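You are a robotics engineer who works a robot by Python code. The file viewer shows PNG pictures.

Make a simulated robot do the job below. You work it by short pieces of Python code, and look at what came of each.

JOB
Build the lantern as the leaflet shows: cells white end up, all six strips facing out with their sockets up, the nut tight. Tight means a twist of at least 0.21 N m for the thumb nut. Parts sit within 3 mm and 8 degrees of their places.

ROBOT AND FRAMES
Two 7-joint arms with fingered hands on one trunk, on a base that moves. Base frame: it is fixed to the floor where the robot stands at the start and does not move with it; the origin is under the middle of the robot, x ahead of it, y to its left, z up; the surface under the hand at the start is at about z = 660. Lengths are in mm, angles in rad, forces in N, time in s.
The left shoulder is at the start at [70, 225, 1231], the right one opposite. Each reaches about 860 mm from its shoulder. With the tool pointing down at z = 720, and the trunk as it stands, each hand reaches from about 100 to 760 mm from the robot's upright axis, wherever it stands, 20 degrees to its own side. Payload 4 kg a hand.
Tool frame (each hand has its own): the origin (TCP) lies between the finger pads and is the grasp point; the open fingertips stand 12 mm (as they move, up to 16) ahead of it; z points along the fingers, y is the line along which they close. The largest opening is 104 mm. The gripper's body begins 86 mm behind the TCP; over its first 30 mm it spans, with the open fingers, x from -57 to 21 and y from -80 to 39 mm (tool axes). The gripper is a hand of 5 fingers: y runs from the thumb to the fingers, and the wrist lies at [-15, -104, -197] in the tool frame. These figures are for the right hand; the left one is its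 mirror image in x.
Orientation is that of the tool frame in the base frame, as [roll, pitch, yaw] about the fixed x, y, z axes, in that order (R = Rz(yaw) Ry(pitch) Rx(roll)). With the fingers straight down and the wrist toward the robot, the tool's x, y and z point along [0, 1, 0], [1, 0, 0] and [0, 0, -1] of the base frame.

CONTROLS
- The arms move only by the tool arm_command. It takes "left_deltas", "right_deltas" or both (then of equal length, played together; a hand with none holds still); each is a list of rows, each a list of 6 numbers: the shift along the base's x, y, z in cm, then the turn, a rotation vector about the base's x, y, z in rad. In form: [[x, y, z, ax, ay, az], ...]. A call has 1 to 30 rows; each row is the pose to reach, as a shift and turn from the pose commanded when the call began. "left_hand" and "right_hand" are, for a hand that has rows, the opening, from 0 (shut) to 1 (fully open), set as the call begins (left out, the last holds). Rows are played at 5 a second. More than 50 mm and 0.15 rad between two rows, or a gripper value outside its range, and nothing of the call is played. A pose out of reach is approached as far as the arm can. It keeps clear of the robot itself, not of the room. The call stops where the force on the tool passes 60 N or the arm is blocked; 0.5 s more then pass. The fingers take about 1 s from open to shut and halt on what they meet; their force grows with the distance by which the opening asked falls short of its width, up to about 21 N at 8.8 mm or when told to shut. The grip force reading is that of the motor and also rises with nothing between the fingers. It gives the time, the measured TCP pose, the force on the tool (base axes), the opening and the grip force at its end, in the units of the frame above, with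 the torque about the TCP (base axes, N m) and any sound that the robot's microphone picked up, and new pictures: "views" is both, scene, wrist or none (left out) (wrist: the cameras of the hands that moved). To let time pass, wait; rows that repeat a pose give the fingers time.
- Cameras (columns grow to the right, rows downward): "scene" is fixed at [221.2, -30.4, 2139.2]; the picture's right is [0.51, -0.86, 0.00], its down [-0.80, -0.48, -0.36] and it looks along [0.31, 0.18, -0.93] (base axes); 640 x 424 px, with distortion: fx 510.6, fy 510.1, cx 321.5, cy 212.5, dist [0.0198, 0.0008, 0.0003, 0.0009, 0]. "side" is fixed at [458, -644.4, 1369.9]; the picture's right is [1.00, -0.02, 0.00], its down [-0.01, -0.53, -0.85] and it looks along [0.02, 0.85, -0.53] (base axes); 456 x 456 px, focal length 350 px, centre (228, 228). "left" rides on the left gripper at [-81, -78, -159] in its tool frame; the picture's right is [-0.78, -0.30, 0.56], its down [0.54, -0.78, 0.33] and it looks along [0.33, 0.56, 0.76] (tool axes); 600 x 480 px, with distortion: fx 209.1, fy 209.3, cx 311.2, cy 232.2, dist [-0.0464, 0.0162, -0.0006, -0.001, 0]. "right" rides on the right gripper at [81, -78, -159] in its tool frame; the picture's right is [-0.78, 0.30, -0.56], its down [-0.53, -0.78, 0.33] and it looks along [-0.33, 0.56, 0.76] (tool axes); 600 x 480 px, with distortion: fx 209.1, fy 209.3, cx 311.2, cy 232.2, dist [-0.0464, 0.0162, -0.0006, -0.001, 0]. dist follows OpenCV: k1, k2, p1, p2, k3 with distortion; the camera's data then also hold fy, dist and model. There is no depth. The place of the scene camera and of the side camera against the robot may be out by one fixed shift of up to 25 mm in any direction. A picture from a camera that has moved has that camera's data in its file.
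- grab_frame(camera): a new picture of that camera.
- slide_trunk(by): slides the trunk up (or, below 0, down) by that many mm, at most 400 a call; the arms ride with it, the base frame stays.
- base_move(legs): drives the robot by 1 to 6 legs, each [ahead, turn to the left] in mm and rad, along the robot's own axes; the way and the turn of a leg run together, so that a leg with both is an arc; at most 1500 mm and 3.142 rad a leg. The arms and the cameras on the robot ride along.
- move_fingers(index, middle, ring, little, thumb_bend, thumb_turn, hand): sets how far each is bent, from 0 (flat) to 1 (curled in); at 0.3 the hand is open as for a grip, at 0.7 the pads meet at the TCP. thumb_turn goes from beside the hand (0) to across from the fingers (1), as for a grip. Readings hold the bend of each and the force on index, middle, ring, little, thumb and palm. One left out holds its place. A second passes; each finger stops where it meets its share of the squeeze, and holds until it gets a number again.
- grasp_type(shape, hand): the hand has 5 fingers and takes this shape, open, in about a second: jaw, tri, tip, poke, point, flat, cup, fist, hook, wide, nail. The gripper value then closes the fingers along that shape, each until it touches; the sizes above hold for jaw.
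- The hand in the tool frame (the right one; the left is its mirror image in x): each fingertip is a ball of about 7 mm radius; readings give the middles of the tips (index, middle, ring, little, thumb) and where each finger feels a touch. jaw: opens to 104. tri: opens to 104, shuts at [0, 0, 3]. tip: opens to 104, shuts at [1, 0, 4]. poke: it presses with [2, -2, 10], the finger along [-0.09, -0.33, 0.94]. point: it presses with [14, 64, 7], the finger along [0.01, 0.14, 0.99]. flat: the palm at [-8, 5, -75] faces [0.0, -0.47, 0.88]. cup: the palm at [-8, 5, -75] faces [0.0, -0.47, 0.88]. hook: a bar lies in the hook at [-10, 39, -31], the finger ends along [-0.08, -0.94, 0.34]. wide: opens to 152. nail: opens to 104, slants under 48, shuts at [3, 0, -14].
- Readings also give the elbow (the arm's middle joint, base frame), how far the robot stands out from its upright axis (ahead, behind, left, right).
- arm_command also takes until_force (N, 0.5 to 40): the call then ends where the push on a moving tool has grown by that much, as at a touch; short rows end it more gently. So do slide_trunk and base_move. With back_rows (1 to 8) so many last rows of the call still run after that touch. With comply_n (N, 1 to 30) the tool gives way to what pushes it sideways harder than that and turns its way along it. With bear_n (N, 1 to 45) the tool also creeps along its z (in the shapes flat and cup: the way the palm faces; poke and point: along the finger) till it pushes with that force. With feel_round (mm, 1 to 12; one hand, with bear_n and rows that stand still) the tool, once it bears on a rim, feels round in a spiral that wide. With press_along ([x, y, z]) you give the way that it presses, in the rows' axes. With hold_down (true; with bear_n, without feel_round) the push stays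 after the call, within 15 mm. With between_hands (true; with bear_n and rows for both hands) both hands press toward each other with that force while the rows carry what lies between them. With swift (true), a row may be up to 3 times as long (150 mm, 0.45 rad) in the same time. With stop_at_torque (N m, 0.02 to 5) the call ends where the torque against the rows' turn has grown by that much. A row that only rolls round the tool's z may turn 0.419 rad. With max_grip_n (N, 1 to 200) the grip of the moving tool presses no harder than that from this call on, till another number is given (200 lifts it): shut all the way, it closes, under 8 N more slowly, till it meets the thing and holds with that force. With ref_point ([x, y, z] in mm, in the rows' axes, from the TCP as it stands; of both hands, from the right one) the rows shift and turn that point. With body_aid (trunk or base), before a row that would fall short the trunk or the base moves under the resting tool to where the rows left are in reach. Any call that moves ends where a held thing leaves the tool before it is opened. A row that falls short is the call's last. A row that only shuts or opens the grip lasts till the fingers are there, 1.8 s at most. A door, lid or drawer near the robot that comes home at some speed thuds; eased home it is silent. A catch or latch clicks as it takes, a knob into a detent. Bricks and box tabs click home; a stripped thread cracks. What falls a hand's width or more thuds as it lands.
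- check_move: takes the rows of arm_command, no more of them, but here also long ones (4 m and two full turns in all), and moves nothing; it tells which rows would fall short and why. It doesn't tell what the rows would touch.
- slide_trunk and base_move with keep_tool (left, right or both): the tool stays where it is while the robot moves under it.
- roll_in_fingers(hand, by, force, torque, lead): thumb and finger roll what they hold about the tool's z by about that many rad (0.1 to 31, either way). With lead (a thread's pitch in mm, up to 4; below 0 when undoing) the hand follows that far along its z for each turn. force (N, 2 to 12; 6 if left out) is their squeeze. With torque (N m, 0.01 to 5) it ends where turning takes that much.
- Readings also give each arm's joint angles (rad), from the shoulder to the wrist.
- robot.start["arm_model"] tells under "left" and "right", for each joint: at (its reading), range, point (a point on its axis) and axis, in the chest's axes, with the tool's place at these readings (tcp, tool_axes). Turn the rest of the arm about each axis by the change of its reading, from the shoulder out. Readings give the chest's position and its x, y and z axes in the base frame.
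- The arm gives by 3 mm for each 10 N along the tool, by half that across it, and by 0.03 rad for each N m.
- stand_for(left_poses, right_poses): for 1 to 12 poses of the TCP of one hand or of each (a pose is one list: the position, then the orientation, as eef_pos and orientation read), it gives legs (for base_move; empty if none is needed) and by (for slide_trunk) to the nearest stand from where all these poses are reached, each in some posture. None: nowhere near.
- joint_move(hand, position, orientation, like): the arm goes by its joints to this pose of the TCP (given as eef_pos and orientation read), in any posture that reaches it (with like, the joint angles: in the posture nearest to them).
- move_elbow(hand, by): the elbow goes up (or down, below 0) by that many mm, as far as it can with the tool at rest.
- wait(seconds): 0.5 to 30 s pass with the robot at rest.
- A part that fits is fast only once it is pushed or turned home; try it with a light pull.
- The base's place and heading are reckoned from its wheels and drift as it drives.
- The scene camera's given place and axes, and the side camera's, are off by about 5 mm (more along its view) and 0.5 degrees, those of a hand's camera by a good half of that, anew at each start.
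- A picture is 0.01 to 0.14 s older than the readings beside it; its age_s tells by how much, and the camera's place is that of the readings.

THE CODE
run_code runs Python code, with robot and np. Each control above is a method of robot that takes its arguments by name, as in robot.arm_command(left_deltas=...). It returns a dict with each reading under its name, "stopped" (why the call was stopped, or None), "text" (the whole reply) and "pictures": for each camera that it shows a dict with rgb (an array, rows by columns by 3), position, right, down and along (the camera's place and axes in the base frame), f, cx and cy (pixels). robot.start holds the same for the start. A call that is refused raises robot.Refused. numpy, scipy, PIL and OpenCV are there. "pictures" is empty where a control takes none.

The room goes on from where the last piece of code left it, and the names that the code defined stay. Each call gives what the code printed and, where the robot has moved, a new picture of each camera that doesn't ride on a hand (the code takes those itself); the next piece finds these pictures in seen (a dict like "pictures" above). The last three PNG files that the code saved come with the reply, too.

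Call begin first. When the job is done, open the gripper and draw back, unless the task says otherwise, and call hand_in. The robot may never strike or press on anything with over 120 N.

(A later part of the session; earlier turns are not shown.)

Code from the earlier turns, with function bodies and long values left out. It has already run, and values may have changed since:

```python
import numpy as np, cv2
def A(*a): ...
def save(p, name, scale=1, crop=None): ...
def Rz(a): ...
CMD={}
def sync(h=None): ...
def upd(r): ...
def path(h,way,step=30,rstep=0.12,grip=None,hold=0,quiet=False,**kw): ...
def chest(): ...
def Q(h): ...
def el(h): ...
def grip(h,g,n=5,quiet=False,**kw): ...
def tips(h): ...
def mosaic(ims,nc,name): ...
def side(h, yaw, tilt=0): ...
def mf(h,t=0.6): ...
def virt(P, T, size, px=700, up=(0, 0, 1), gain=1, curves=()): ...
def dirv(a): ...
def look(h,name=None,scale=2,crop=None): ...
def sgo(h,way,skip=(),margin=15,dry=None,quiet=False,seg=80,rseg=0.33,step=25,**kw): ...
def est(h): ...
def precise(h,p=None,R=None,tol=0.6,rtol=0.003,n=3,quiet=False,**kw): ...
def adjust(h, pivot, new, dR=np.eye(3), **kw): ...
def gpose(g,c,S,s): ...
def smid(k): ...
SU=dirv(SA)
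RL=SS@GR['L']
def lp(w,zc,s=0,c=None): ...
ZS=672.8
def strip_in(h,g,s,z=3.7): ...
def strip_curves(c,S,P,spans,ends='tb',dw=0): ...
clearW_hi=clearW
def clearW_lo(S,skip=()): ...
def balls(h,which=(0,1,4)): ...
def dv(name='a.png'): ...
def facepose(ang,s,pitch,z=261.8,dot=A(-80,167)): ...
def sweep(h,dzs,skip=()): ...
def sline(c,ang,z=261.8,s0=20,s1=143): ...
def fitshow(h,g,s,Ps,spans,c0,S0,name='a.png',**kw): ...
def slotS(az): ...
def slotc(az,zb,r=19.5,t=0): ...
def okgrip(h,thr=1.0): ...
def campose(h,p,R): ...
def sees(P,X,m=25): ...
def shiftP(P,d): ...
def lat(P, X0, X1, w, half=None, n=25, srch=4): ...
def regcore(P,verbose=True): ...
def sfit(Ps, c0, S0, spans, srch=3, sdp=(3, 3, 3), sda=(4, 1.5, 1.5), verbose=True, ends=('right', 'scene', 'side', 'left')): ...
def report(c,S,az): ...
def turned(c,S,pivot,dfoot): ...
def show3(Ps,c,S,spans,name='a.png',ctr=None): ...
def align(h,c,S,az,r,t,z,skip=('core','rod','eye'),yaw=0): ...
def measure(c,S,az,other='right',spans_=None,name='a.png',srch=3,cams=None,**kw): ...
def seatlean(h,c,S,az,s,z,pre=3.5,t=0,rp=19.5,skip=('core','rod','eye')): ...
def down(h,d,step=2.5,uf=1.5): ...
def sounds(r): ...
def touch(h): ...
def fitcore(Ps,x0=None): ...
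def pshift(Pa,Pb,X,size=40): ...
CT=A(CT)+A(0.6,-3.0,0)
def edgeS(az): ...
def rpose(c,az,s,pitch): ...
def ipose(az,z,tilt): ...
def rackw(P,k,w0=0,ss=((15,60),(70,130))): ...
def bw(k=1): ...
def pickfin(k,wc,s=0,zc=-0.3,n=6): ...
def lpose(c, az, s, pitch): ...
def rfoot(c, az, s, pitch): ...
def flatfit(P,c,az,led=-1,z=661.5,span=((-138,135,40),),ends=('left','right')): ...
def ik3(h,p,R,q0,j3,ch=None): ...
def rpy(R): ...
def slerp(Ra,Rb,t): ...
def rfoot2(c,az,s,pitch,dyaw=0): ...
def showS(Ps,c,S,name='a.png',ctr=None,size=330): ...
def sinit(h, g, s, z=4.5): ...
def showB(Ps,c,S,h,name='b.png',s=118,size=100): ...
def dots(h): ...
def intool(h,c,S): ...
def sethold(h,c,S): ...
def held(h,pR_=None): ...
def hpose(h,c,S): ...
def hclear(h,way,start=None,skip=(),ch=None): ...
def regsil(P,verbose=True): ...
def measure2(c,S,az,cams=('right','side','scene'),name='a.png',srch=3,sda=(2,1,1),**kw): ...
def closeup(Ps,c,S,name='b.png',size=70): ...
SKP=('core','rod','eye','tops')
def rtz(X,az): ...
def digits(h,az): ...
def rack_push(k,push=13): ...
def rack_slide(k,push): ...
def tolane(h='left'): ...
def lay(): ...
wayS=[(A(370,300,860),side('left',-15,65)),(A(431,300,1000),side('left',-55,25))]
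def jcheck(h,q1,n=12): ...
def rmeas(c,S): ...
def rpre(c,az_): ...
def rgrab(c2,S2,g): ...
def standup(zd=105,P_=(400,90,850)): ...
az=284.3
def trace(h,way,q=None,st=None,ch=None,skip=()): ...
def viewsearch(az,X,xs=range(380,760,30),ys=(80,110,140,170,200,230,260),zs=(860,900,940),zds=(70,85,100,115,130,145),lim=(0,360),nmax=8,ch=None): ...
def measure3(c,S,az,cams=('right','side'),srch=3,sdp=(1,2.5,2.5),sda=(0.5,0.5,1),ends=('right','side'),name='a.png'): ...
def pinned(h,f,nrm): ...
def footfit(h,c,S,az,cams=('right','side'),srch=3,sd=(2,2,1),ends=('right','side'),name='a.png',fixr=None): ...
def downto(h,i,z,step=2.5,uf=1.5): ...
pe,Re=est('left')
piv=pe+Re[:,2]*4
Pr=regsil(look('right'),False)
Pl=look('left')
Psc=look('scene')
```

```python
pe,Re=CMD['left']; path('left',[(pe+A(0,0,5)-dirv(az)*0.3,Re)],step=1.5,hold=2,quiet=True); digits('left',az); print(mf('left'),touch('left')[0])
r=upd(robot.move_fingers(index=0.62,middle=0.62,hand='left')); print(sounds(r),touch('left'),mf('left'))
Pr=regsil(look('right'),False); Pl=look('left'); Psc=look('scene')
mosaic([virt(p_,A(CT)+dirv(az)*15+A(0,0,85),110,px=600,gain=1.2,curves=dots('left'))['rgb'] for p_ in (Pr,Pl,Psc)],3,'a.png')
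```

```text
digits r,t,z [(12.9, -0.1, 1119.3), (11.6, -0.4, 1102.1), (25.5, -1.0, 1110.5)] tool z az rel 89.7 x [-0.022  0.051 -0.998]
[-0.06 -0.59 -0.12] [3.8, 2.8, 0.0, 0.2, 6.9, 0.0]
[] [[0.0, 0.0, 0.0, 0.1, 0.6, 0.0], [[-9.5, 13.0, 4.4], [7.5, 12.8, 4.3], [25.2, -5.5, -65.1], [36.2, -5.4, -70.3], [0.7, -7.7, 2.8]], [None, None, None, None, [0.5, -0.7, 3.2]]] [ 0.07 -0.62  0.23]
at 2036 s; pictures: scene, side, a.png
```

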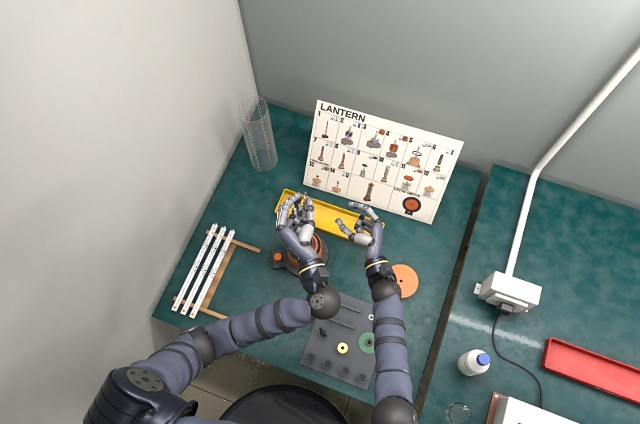

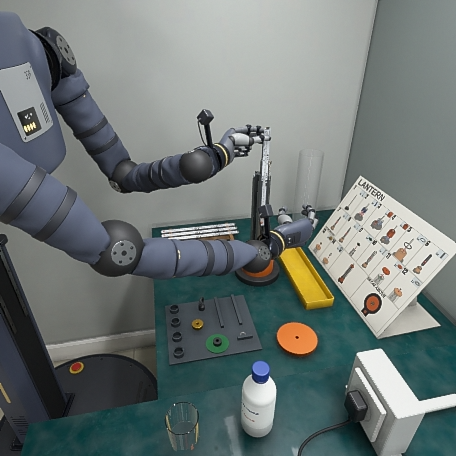

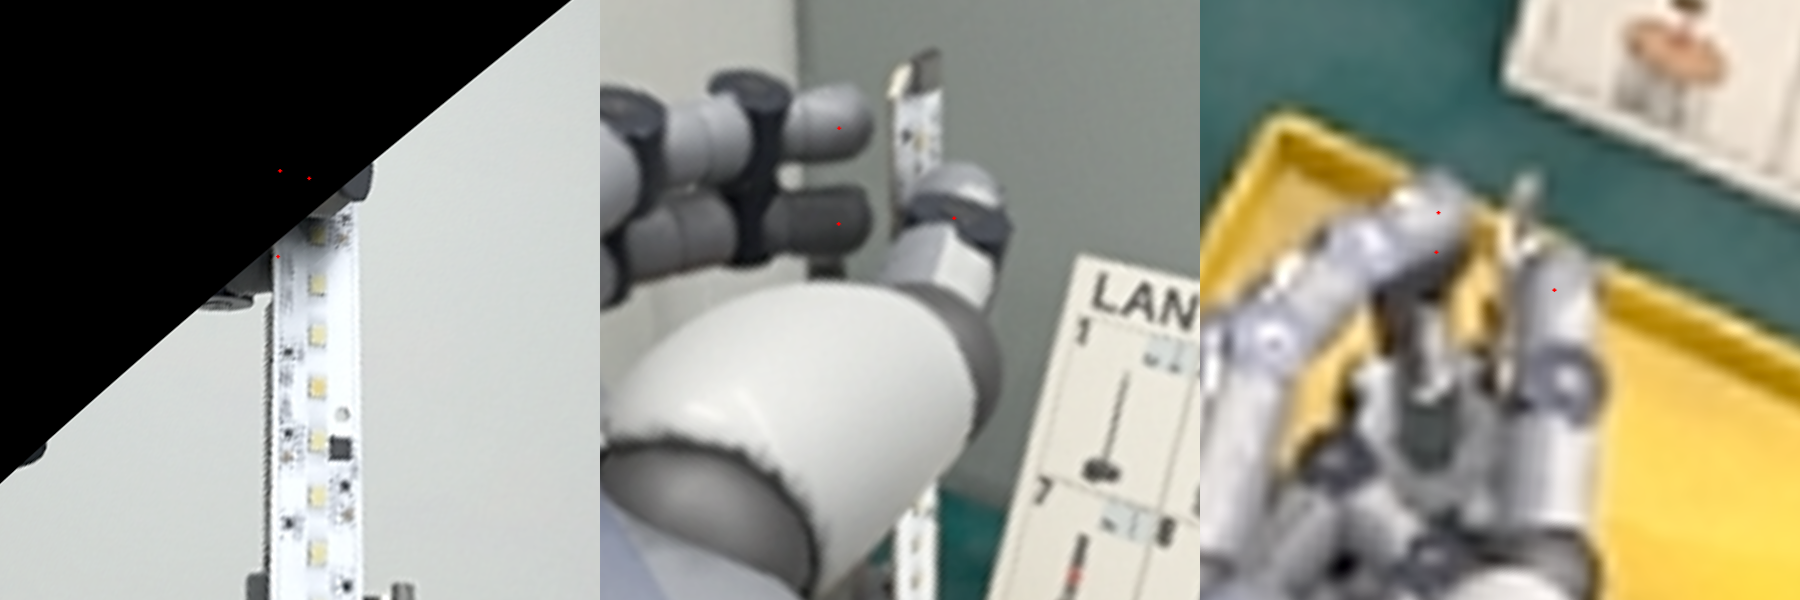

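```python
r=upd(robot.move_fingers(index=0.3,middle=0.3,hand='left')); print(sounds(r),touch('left')); digits('left',az)
def tdown(d):
    r=upd(robot.slide_trunk(by=-float(d),until_force=3)); sync()
    print('trunk',r['stopped'],sounds(r),touch('left')[0],rtz(balls('left')[2],az)); return r
for i in range(3):
    r=tdown(10)
    if r['stopped'] or touch('left')[0][4]>1.6: break
Pr=regsil(look('right'),False); Pl=look('left'); Psc=look('scene')
mosaic([virt(p_,A(CT)+dirv(az)*15+A(0,0,65),130,px=600,gain=1.2,curves=dots('left'))['rgb'] for p_ in (Pr,Pl,Psc)],3,'a.png')
```

```text
[] [[0.0, 0.0, 0.1, 0.0, 0.5, 0.0], [[-6.4, 33.0, 5.5], [10.7, 31.4, 7.8], [25.2, -5.5, -65.1], [36.2, -5.4, -70.3], [0.7, -7.7, 2.8]], [None, None, None, None, [0.0, 0.0, 3.6]]]
digits r,t,z [(-13.9, 1.3, 1118.3), (-13.2, 3.4, 1101.2), (26.3, -1.7, 1109.0)] tool z az rel 89.7 x [-0.022  0.052 -0.998]
trunk None [] [0.1, 0.1, 0.1, 0.0, 0.4, 0.0] (26.3, -1.5, 1100.1)
trunk None [] [0.0, 0.0, 0.0, 0.0, 0.4, 0.1] (26.5, -2.1, 1089.5)
trunk None [] [0.0, 0.1, 0.1, 0.0, 0.6, 0.0] (27.6, -0.8, 1080.9)
at 2041 s; pictures: scene, side, a.png
```

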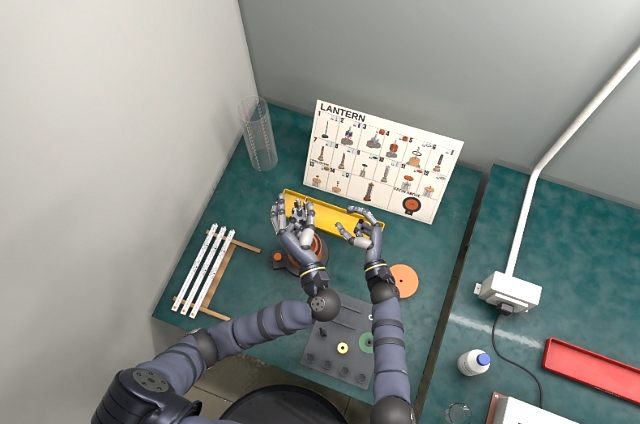

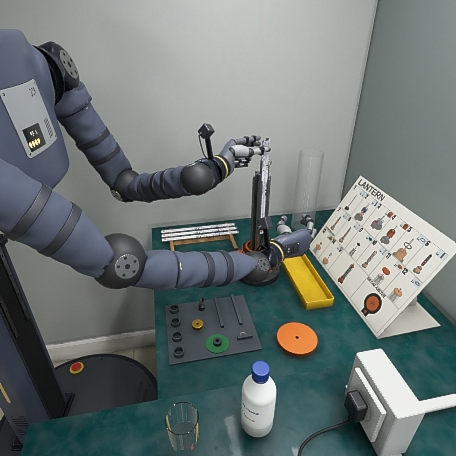

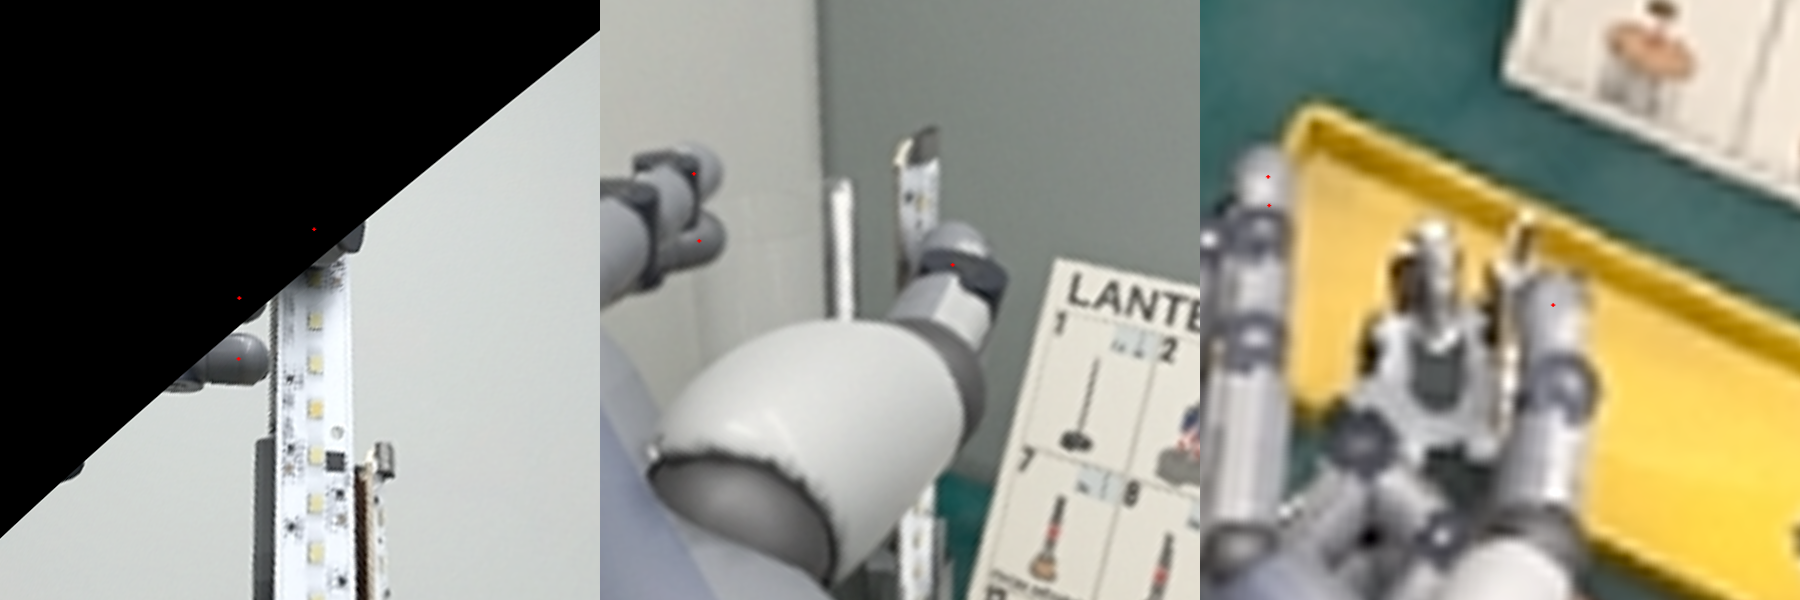

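```python
digits('left',az)
for i in range(5):
    r=tdown(10)
    if r['stopped'] or touch('left')[0][4]>1.8 or max(touch('left')[0][:4])>0.5: break
digits('left',az)
Pr=regsil(look('right'),False); Pl=look('left'); Psc=look('scene')
mosaic([virt(p_,A(CT)+dirv(az)*15+A(0,0,35),130,px=600,gain=1.2,curves=dots('left'))['rgb'] for p_ in (Pr,Pl,Psc)],3,'a.png')
```

```text
digits r,t,z [(-38.8, -0.8, 1090.4), (-39.4, -0.5, 1073.5), (27.6, -0.8, 1080.9)] tool z az rel 89.7 x [-0.023  0.052 -0.998]
trunk None [] [0.0, 0.1, 0.0, 0.0, 0.5, 0.1] (27.6, -1.5, 1069.4)
trunk None [] [0.0, 0.0, 0.0, 0.1, 0.7, 0.0] (26.8, -0.3, 1059.6)
trunk None [] [0.0, 0.1, 0.1, 0.0, 1.0, 0.1] (26.4, -1.4, 1049.8)
trunk None [] [0.0, 0.0, 0.0, 0.0, 0.8, 0.0] (26.6, -1.2, 1040.3)
trunk None [] [0.2, 0.0, 0.0, 0.1, 0.5, 0.0] (26.8, -1.4, 1029.6)
digits r,t,z [(-39.3, -1.4, 1039.4), (-39.9, -1.0, 1022.5), (26.8, -1.4, 1029.6)] tool z az rel 89.8 x [-0.022  0.052 -0.998]
at 2048 s; pictures: scene, side, a.png
```

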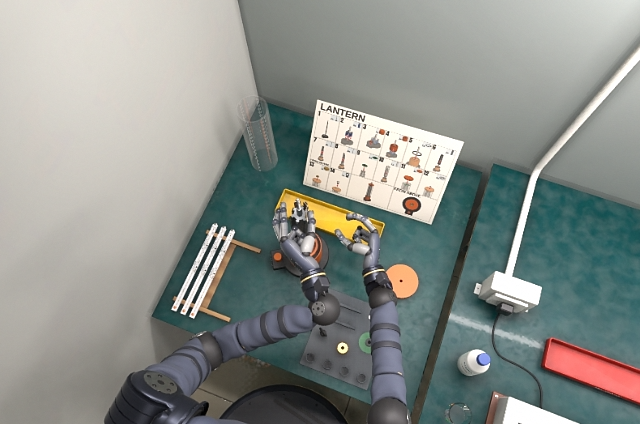

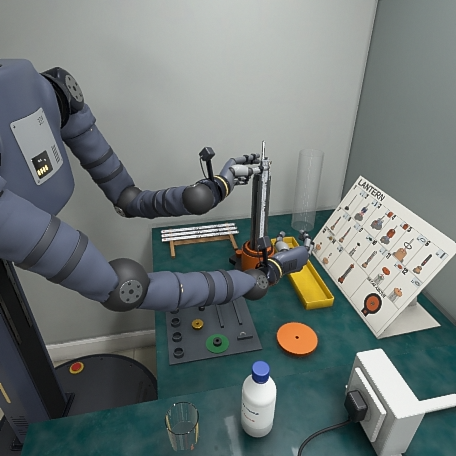

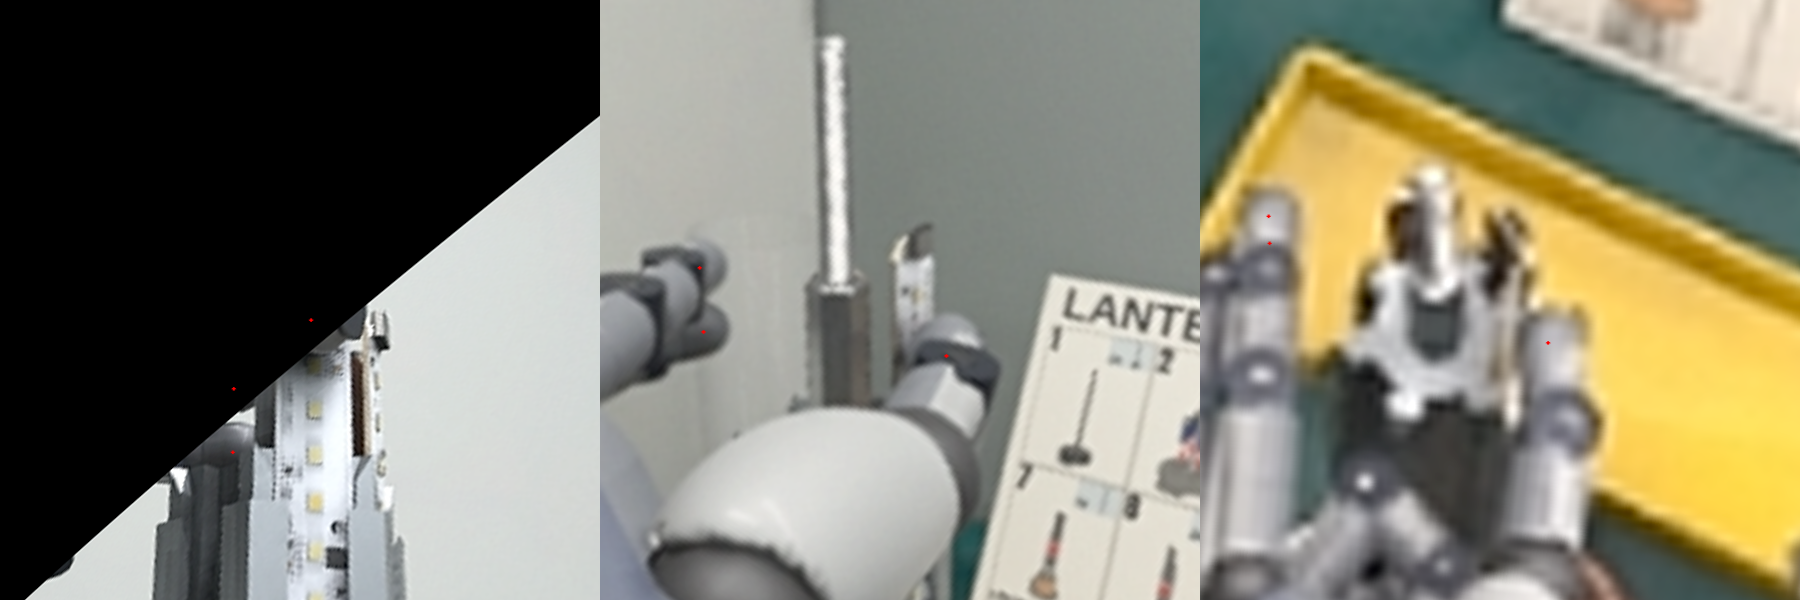

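```python
r=grip('left',1.0,n=6); print(sounds(r)); digits('left',az)
Pl=look('left')
pe,Re=CMD['left']
path('left',[(pe-Re[:,2]*30+dirv(az)*-10,Re)],step=5,until_force=2.5,quiet=True)
r=upd(robot.slide_trunk(by=80.0,until_force=4)); sync(); print(r['stopped'],chest()[0])
Pr=regsil(look('right'),False)
mosaic([virt(p_,A(CT)+dirv(az)*5+A(0,0,25),110,px=600,gain=1.2,curves=[np.array([A(CT[0],CT[1],1040.3)+dirv(a_)*22 for a_ in (44.3,344.3,284.3)])])['rgb'] for p_ in (Pr,Pl)],2,'a.png')
```

```text
L t=2050 p [572.2, 221.9, 1029.0] F [1.2, 0.2, 0.0] T [-0.05, 0.02, 0.0] gap 101.7 grip 0.1 ff [0.1, 0.1, 0.0, 0.0, 0.0, 0.0]  
[]
digits r,t,z [(-39.3, -0.2, 1042.6), (-40.6, -0.7, 1025.1), (77.7, -3.0, 1026.9)] tool z az rel 89.8 x [-0.022  0.051 -0.998]
None [   1.3   -0.2 1287.2]
at 2057 s; pictures: scene, side, a.png
```

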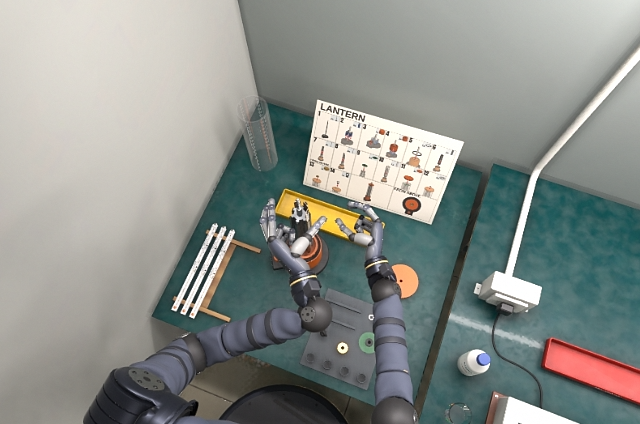

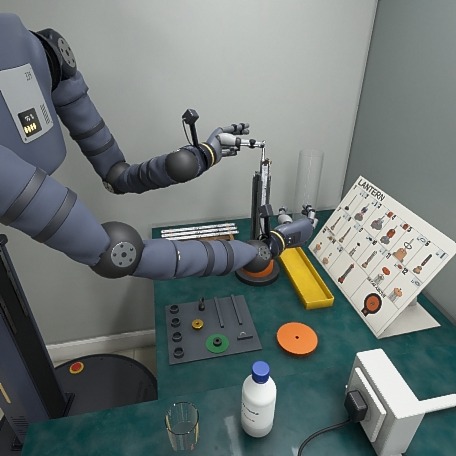

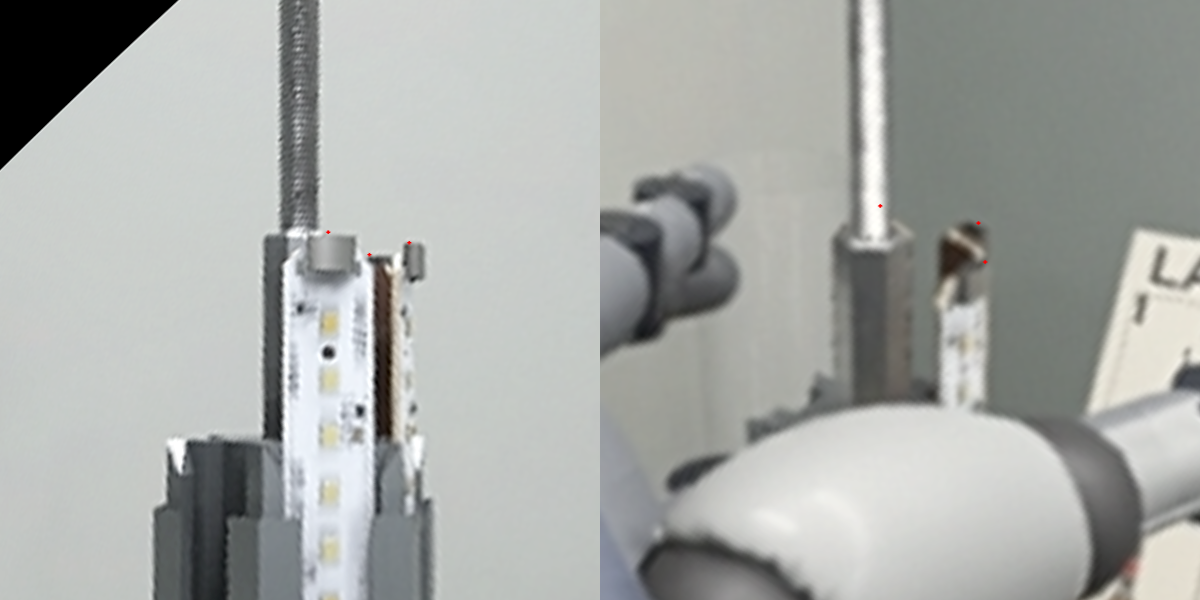

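```python
pe,Re=CMD['left']
wl=[(pe-Re[:,2]*50+A(0,10,10),Re),(A(470,300,1020),side('left',-15,30)),(A(400,330,880),side('left',-20,60)),(A(390,420,780),RL)]
k=3; pK,_=lp(0,ZS+45,0,smid(k)); wl.append((pK,RL))
res=sgo('left',wl,dry=(Q('left'),CMD['left'],None))
sgo('left',wl[:1],quiet=True)
grip('left',0.21,n=4,max_grip_n=2.5,quiet=True)
for w in [(A(570,70,940),side('right',90,0)),(A(430,-20,930),side('right',100,0))]: sgo('right',[w],quiet=True)
for w in wl[1:]: sgo('left',[w],quiet=True); print(Q('left').round(2))
el('left'); print(tips('left').round(1))
Pl=look('left')
print([ (k_,rackw(Pl,k_,2)) for k_ in (3,4)])
save(virt(Pl,smid(3)+SU*30,160,px=800,gain=1.2)['rgb'],'b.png')
```

```text
dry [383. 444. 721.] (45.2, 'slab') 0.0 elbow moves [-15, -15, -15] [-0.03  0.29  0.02  1.48 -0.35 -1.57  1.75] elbow [ 82. 319. 971.] arm/body 127 123
[-0.28  0.52 -0.18  2.39 -0.48 -1.24  2.21]
[-0.44  0.44 -0.08  2.25 -0.31 -1.28  1.79]
[-0.02  0.32 -0.04  1.68 -0.31 -1.77  1.73]
[-0.03  0.33 -0.04  1.48 -0.3  -1.58  1.79]
  q [-0.031  0.333 -0.035  1.48  -0.3   -1.576  1.794] elbow [81.3, 333.4, 975.5] out [496.0, 270.0, 498.0, 497.0] chest z 1288.7 clear (np.float64(44.3409355471922), 'slab')
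[[ -8.9  17.7   4.3]
 [  8.   18.3   4. ]
 [ 24.5  -6.9 -54.2]
 [ 36.8  -8.3 -62.7]
 [  0.6 -19.1   3.1]]
[(3, [(37.5, 2.35, 7.8), (100.0, 2.05, 7.8)]), (4, [(37.5, 1.92, 7.5), (100.0, 1.87, 7.5)])]
at 2078 s; pictures: scene, side, b.png
```

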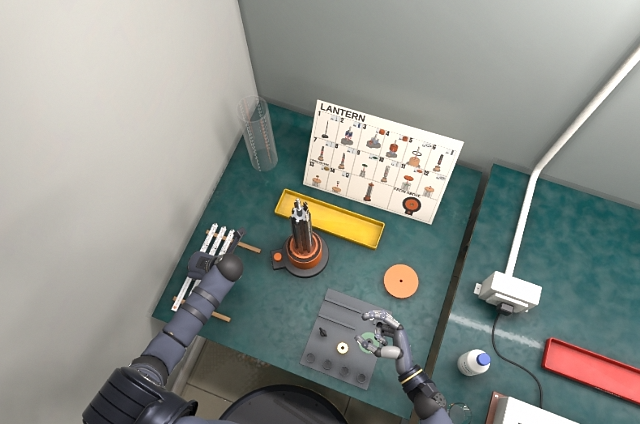

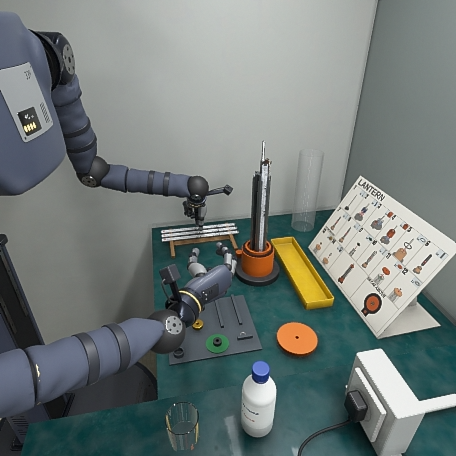

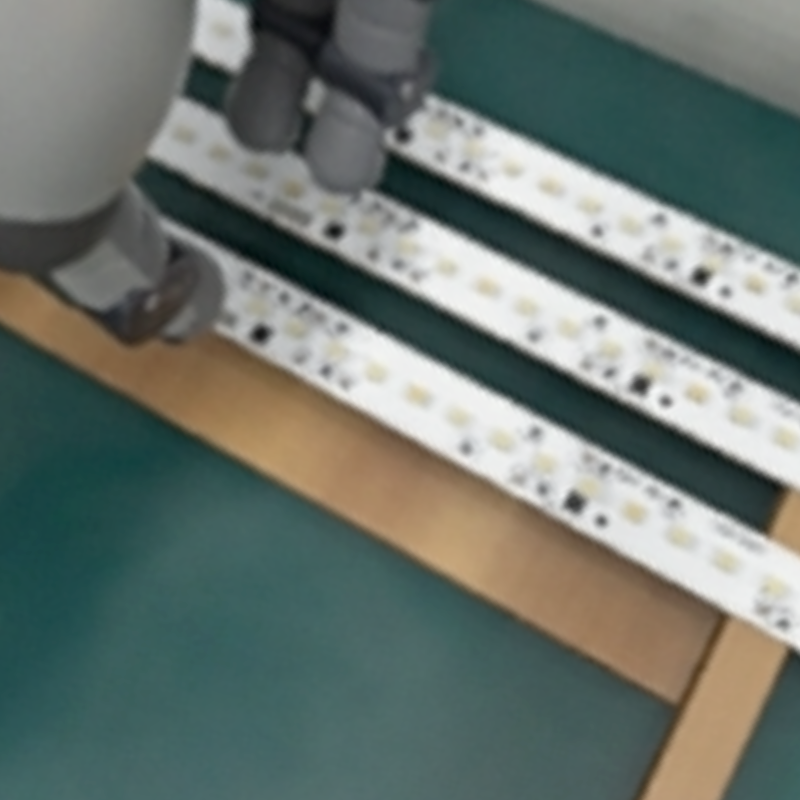

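```python
clearW=clearW_hi
def rack_pick(k,push=16):
    rack_push(k); assert max(touch('left')[0])<0.6
    wc,da=rack_slide(k,push); print(wc,da); assert abs(da)<4
    pe,Re=CMD['left']; r=path('left',[(pe+A(0,0,-3),Re)],step=1,hold=2,until_force=2,quiet=True); print(bw(k),touch('left')[0],r['stopped'])
    assert max(touch('left')[0])<0.6
    pickfin(k,wc,n=2.5)
    Pl=look('left'); Psd=look('side')
    mosaic([virt(Pl,est('left')[0]+SU*40,200,px=700,gain=1.2)['rgb'],virt(Psd,est('left')[0],340,px=700,gain=1.2)['rgb']],2,'b.png')
rack_pick(3,15)
```

```text
w2 2.4 w3 1.9 gap centre 16.6 fy 18.0
precise left 2 [383.6 442.3 692.3] err [-0.88  1.05 -0.55] [ 0.13  0.29 -0.25]
[(17.5, 14.7), (18.2, 15.0), (-19.3, 15.8)]
[(16.3, 5.0), (17.0, 5.3), (-20.4, 6.1)] [0.1, 0.1, 0.0, 0.0, 0.1, 0.0] None
[(1.8, 2.0), (2.4, 2.4), (-35.0, 3.2)] [0.0, 0.1, 0.1, 0.0, 0.0, 0.0] None
-12.200000000000001 [(37.5, -12.73, 7.5), (100.0, -12.92, 7.5)]
-12.616000000000001 -0.1741791697197698
[(5.8, -0.9), (6.5, -0.6), (-31.0, 0.2)] [0.0, 0.0, 0.0, 0.1, 0.0, 0.0] None
precise left 2 [385.7 431.1 676.4] err [ 0.78 -0.4  -1.05] [ 0.18  0.25 -0.34]
before closing [(4.4, -1.7), (5.1, -1.3), (-32.4, -0.6)]
L t=2093 p [386.4, 430.3, 675.0] F [-0.2, -0.4, -0.1] T [-0.01, 0.02, 0.0] gap 10.2 grip 2.8 ff [1.8, 1.7, 0.0, 0.1, 3.7, 0.0]  
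[[1.8, 1.7, 0.0, 0.1, 3.7, 0.0], [[-8.4, 13.3, 3.7], [9.2, 12.8, 3.9], [25.2, -5.7, -59.1], [36.3, -7.1, -64.5], [0.2, -14.9, 2.9]], [[-8.9, 7.1, 3.9], [9.6, 6.8, 3.5], None, None, [-0.6, -8.8, 3.5]]]
L t=2094 p [386.9, 430.7, 682.6] F [0.6, 0.4, -0.1] T [-0.02, 0.02, 0.0] gap 10.2 grip 2.6 ff [1.8, 1.8, 0.1, 0.1, 3.5, 0.0]  
[[1.8, 1.8, 0.1, 0.1, 3.5, 0.0], [[-9.2, 12.1, 4.5], [9.2, 12.8, 3.9], [25.2, -5.7, -59.1], [36.3, -7.1, -64.5], [0.5, -15.1, 3.5]], [[-9.2, 6.3, 3.4], [8.5, 7.3, 4.1], None, None, [-0.3, -9.2, 2.9]]]
at 2094 s; pictures: scene, side, b.png
```

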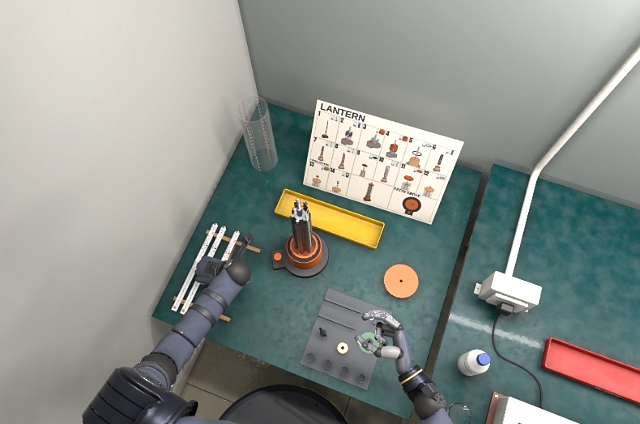

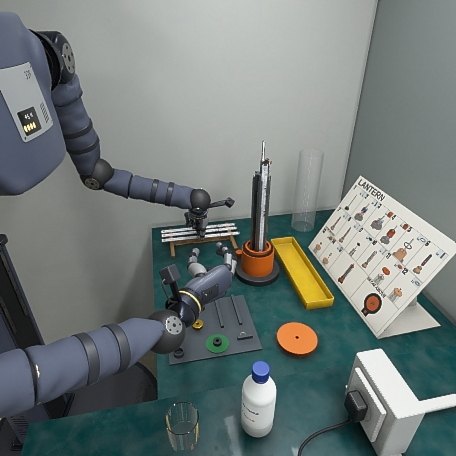

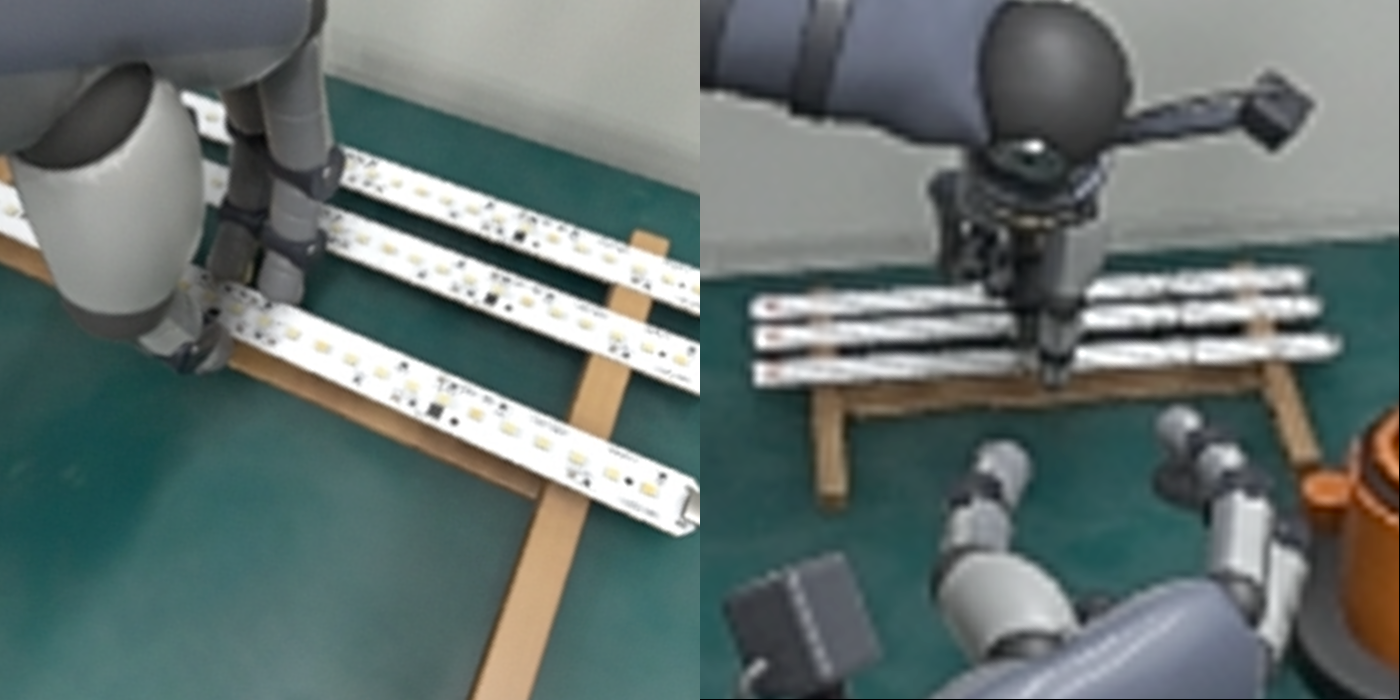

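```python
def lane():
    global clearW
    clearW=clearW_hi
    way=tolane()
    for w in way:
        sgo('left',[w],skip=('table',),step=6,quiet=True); print(touch('left')[0],Q('left').round(2))
        assert touch('left')[0][4]>1.5
    cLn,SLn=lay()
    for w in wayS: sgo('left',[w],quiet=True)
    el('left')
    Psc=look('scene')
    cLs,SLs=flatfit(Psc,cLn,np.degrees(np.arctan2(SLn[1,0],SLn[0,0])),led=1,z=662.5,ends=('scene',))
    save(virt(Psc,cLs,330,px=800,curves=strip_curves(cLs,SLs,Psc,((-138,135,40),),'b'))['rgb'],'a.png')
    clearW=clearW_lo
    return cLs,SLs
cLs,SLs=lane()
```

```text
(39.2, 'knob')
dry [306. 192. 683.] (77.2, 'mat') 0 elbow moves [] [-0.17 -0.05 -0.37  1.51 -0.65 -1.73  2.15] elbow [ 34. 201. 962.] arm/body 136 15
[1.8, 1.8, 0.0, 0.0, 3.4, 0.0] [-0.05  0.26 -0.1   1.42 -0.37 -1.53  1.89]
[1.9, 1.8, 0.1, 0.0, 3.5, 0.0] [-0.12  0.21 -0.24  1.52 -0.41 -1.64  2.02]
[1.7, 1.8, 0.0, 0.0, 3.5, 0.0] [-0.15  0.14 -0.38  1.56 -0.47 -1.73  2.14]
[1.7, 1.8, 0.0, 0.1, 3.5, 0.0] [-0.13  0.02 -0.47  1.5  -0.55 -1.78  2.22]
L t=2107 p [308.5, 191.1, 674.1] F [0.0, -0.4, -0.4] T [0.0, 0.02, -0.01] gap 10.2 grip 2.4 ff [1.8, 1.8, 0.0, 0.0, 3.5, 0.0]  
L t=2109 p [308.4, 191.1, 674.2] F [0.2, -0.4, 0.0] T [0.02, 0.02, -0.02] gap 21.8 grip 0.0 ff [0.1, 0.1, 0.0, 0.0, 0.0, 0.0]  
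[]
strip centre [307.9 190.8 662. ] az 11.6
  q [-0.499  0.34   0.442  2.21   1.094 -0.707  0.682] elbow [-60.5, 343.4, 1010.6] out [495.0, 270.0, 450.0, 497.0] chest z 1288.7 clear (np.float64(79.30165268837803), 'lwall')
strip centre [305.9 188.8 662.5] az 11.5
at 2121 s; pictures: scene, side, b.png, a.png
```

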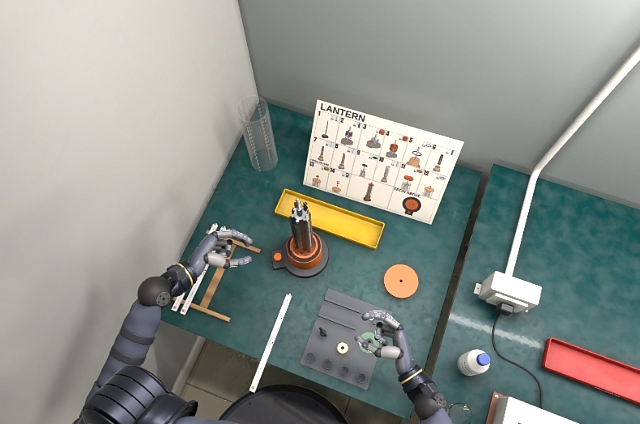

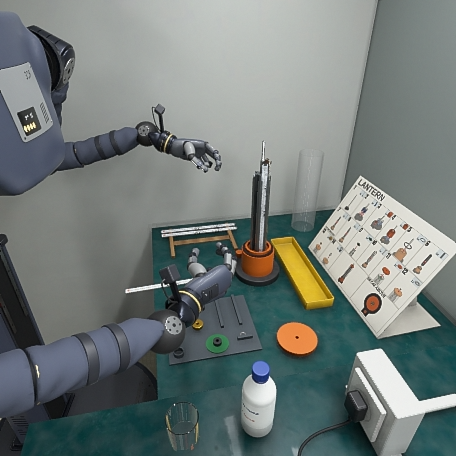

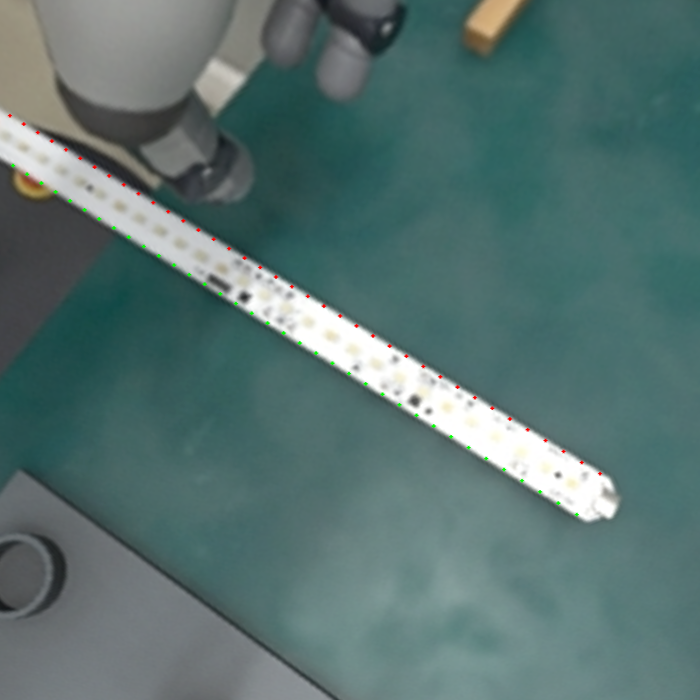

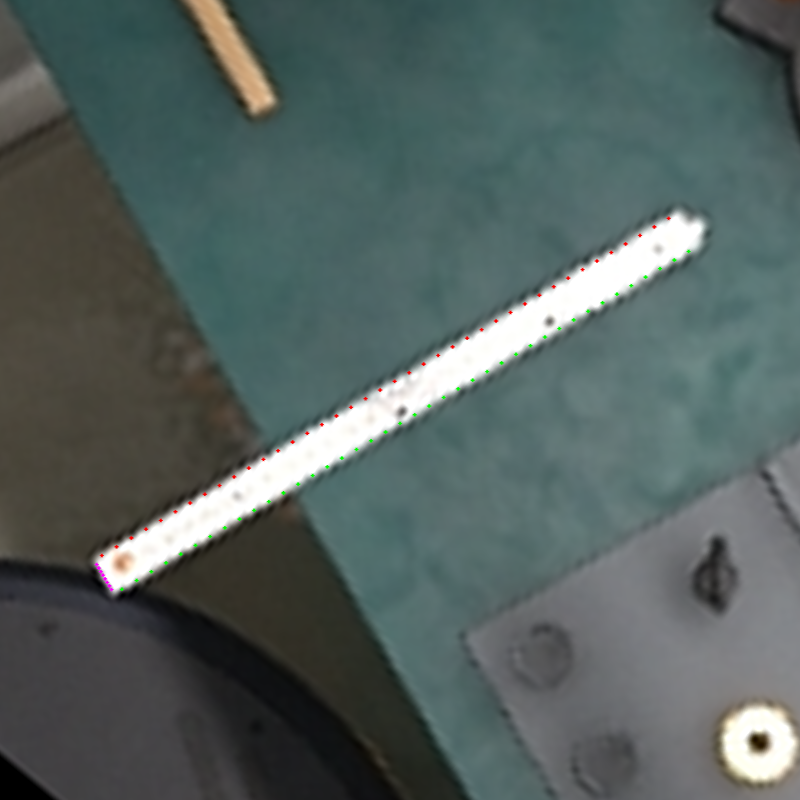

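```python
def rgrab(c2,S2):
    az2=np.degrees(np.arctan2(S2[1,0],S2[0,0])); cg=c2+S2[:,0]*-110
    pR,RR0=rfoot2((c2[0],c2[1],cg[2]-0.8),az2,-110,12,0); pR=pR+dirv(az2+90)*2.3
    precise('right',pR,RR0,margin=10,step=10)
    grip('right',0.15,n=4,max_grip_n=6,quiet=True)
    grip('right',0.0,n=8,max_grip_n=6); print(touch('right'))
    P4=look('right'); Psc=look('scene')
    mosaic([virt(p_,cg,120,px=640,gain=1.0,curves=dots('right'))['rgb'] for p_ in (P4,Psc)],2,'b.png')
rpre(cLs,11.5)
c2,S2=rmeas(cLs,SLs)
assert np.linalg.norm((c2-cLs)[:2])<3 and 658<(c2-S2[:,0]*110)[2]<663
rgrab(c2,S2)
```

```text
dry [205. 130. 669.] (22.2, 'slab') 0.0 elbow moves [-7] [ 0.43  0.26 -1.76  1.3   0.95 -0.35  2.47] elbow [ 202. -293.  993.] arm/body 110 84
[ 0.11  0.46 -0.9   1.5  -0.34  0.47  2.26]
[ 0.28  0.56 -1.4   1.78  0.05 -0.28  2.56]
[ 0.37  0.41 -1.59  1.66  0.73 -0.6   2.62]
[ 0.39  0.27 -1.7   1.3   0.97 -0.37  2.4 ]
  q [ 0.391  0.272 -1.703  1.299  0.97  -0.368  2.395] elbow [190.1, -294.5, 987.6] out [465.0, 270.0, 450.0, 365.0] chest z 1289.0 clear (np.float64(23.266509108289533), 'slab')
fit [-0.    0.4  -2.81 -2.54 -1.51 -0.26 -0.18  0.45] n 170 med px 0.01
[305.8 188.6 663.4] [0.98  0.195 0.027] [-0.035  0.038  0.999] foot [166.9 161.  659.7]
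precise right 2 [198.2 165.9 660.5] err [ 0.31 -0.34 -0.5 ] [-0.52  0.18  0.24]
R t=2138 p [198.8, 165.4, 660.2] F [-0.1, 0.1, 0.1] T [0.0, 0.0, 0.0] gap 0.0 grip 5.8 ff [3.4, 2.3, 0.1, 0.0, 5.7, 0.0]  
[[3.4, 2.3, 0.1, 0.0, 5.7, 0.0], [[9.1, 4.7, 3.6], [-8.6, 5.6, 3.3], [-24.7, -6.0, -64.0], [-36.6, -6.9, -69.5], [0.6, -8.0, 3.1]], [[9.4, -0.4, 3.4], [-9.2, -0.2, 3.0], None, None, [0.3, -1.7, 3.3]]]
at 2138 s; pictures: scene, side, a.png, b.png
```

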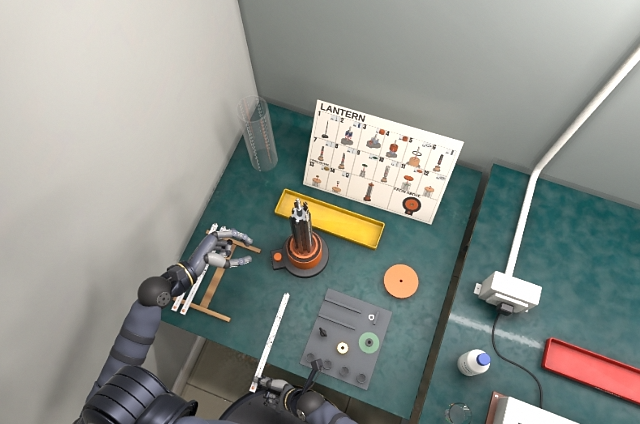

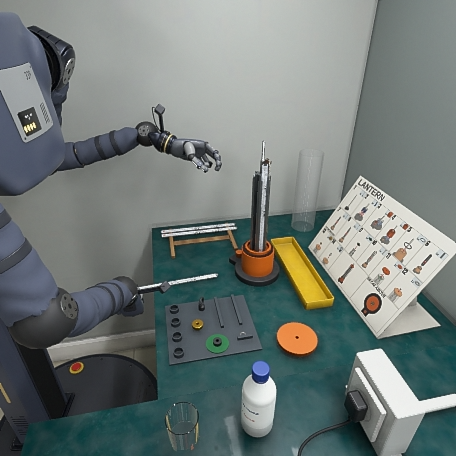

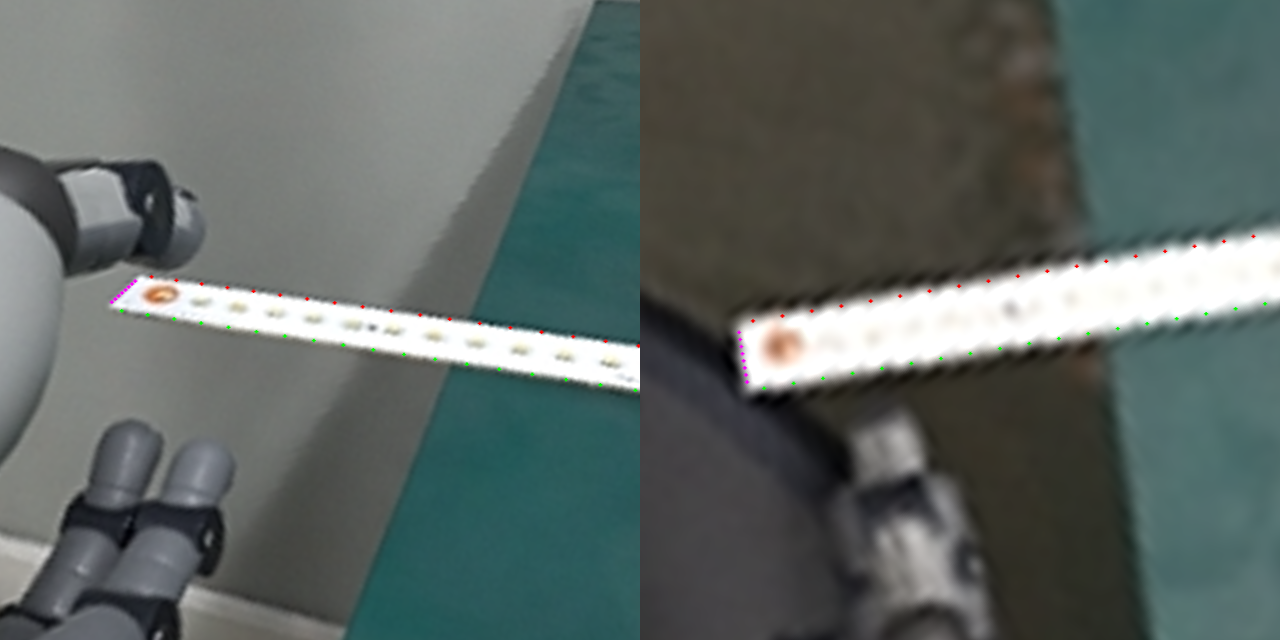

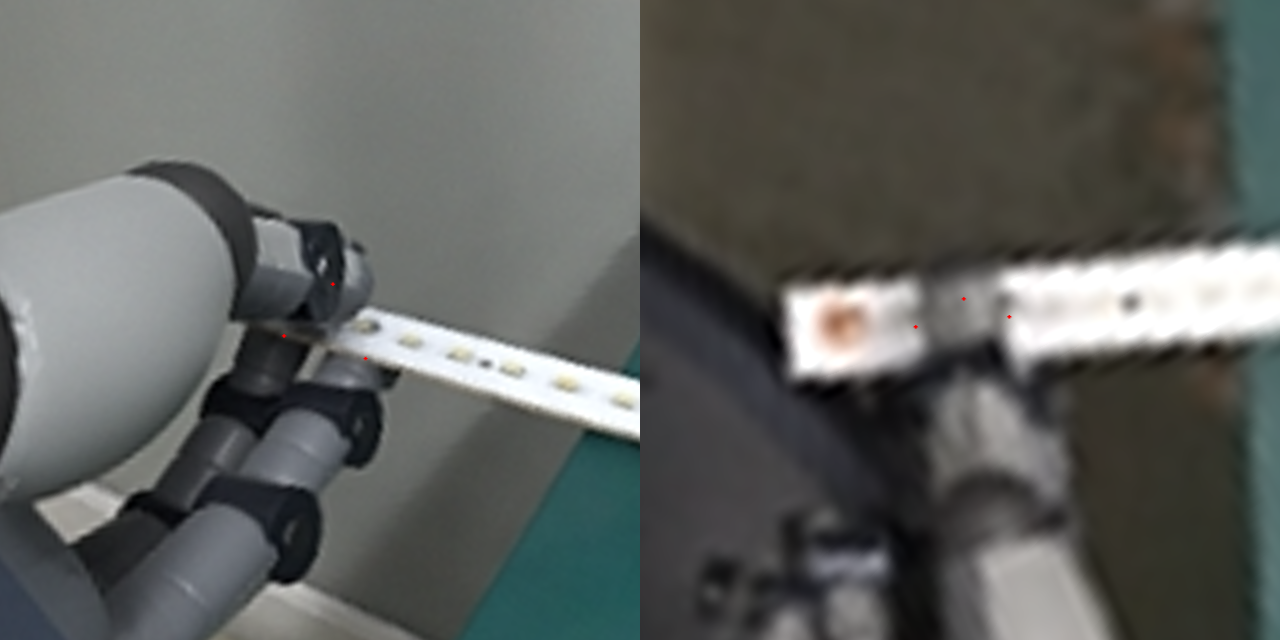

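```python
standup()
grip('left',0.35,n=3,max_grip_n=7,quiet=True)
c0,S0=strip_in('right','N_faceB',-110,4)
pL,RLh=gpose('I_face',c0,S0,118)
for w in [(A(415,230,1060),side('left',-65,10)),(pL-RLh[:,2]*55,RLh)]: sgo('left',[w],quiet=True)
upd(robot.wait(seconds=3))
Pl=look('left'); Pr=look('right'); Psd=look('side'); Psc=look('scene')
showS([Pl,Pr,Psd,Psc],c0,S0,ctr=c0+S0[:,0]*120,size=120)
```

```text
[[3.7, 2.1, 0.0, 0.1, 5.5, 0.0], [[9.1, 4.7, 3.6], [-8.6, 5.6, 3.3], [-24.6, -3.8, -64.7], [-37.0, -4.9, -70.7], [0.6, -8.0, 3.1]], [[8.8, 0.3, 4.8], [-9.0, 0.1, 3.4], None, None, [-0.1, -1.7, 3.4]]]
(69.8, 'housing')
dry [400.  90. 850.] (24.6, 'slab') 0.0 elbow moves [] [ 0.31  0.37 -1.14  1.25 -0.11  0.55  2.1 ] elbow [ 173. -329.  992.] arm/body 80 129
[ 0.35  0.31 -1.57  1.6   0.7  -0.65  2.64] [3.8, 2.0, 0.0, 0.0, 5.6, 0.1]
[ 0.3   0.51 -1.4   1.69  0.22 -0.21  2.38] [3.7, 1.9, 0.0, 0.0, 5.6, 0.0]
[ 0.31  0.38 -1.15  1.26 -0.08  0.55  2.08] [3.1, 2.3, 0.0, 0.1, 5.4, 0.1]
[[3.1, 2.3, 0.0, 0.1, 5.4, 0.1], [[7.7, 3.8, 3.6], [-8.5, 7.0, 4.0], [-24.6, -3.8, -64.7], [-37.0, -4.9, -70.7], [-0.8, -7.9, 2.9]], [[7.6, -0.8, 4.0], [-10.4, 1.4, 3.1], None, None, [-0.4, -2.5, 4.1]]]
at 2156 s; pictures: scene, side, a.png
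```

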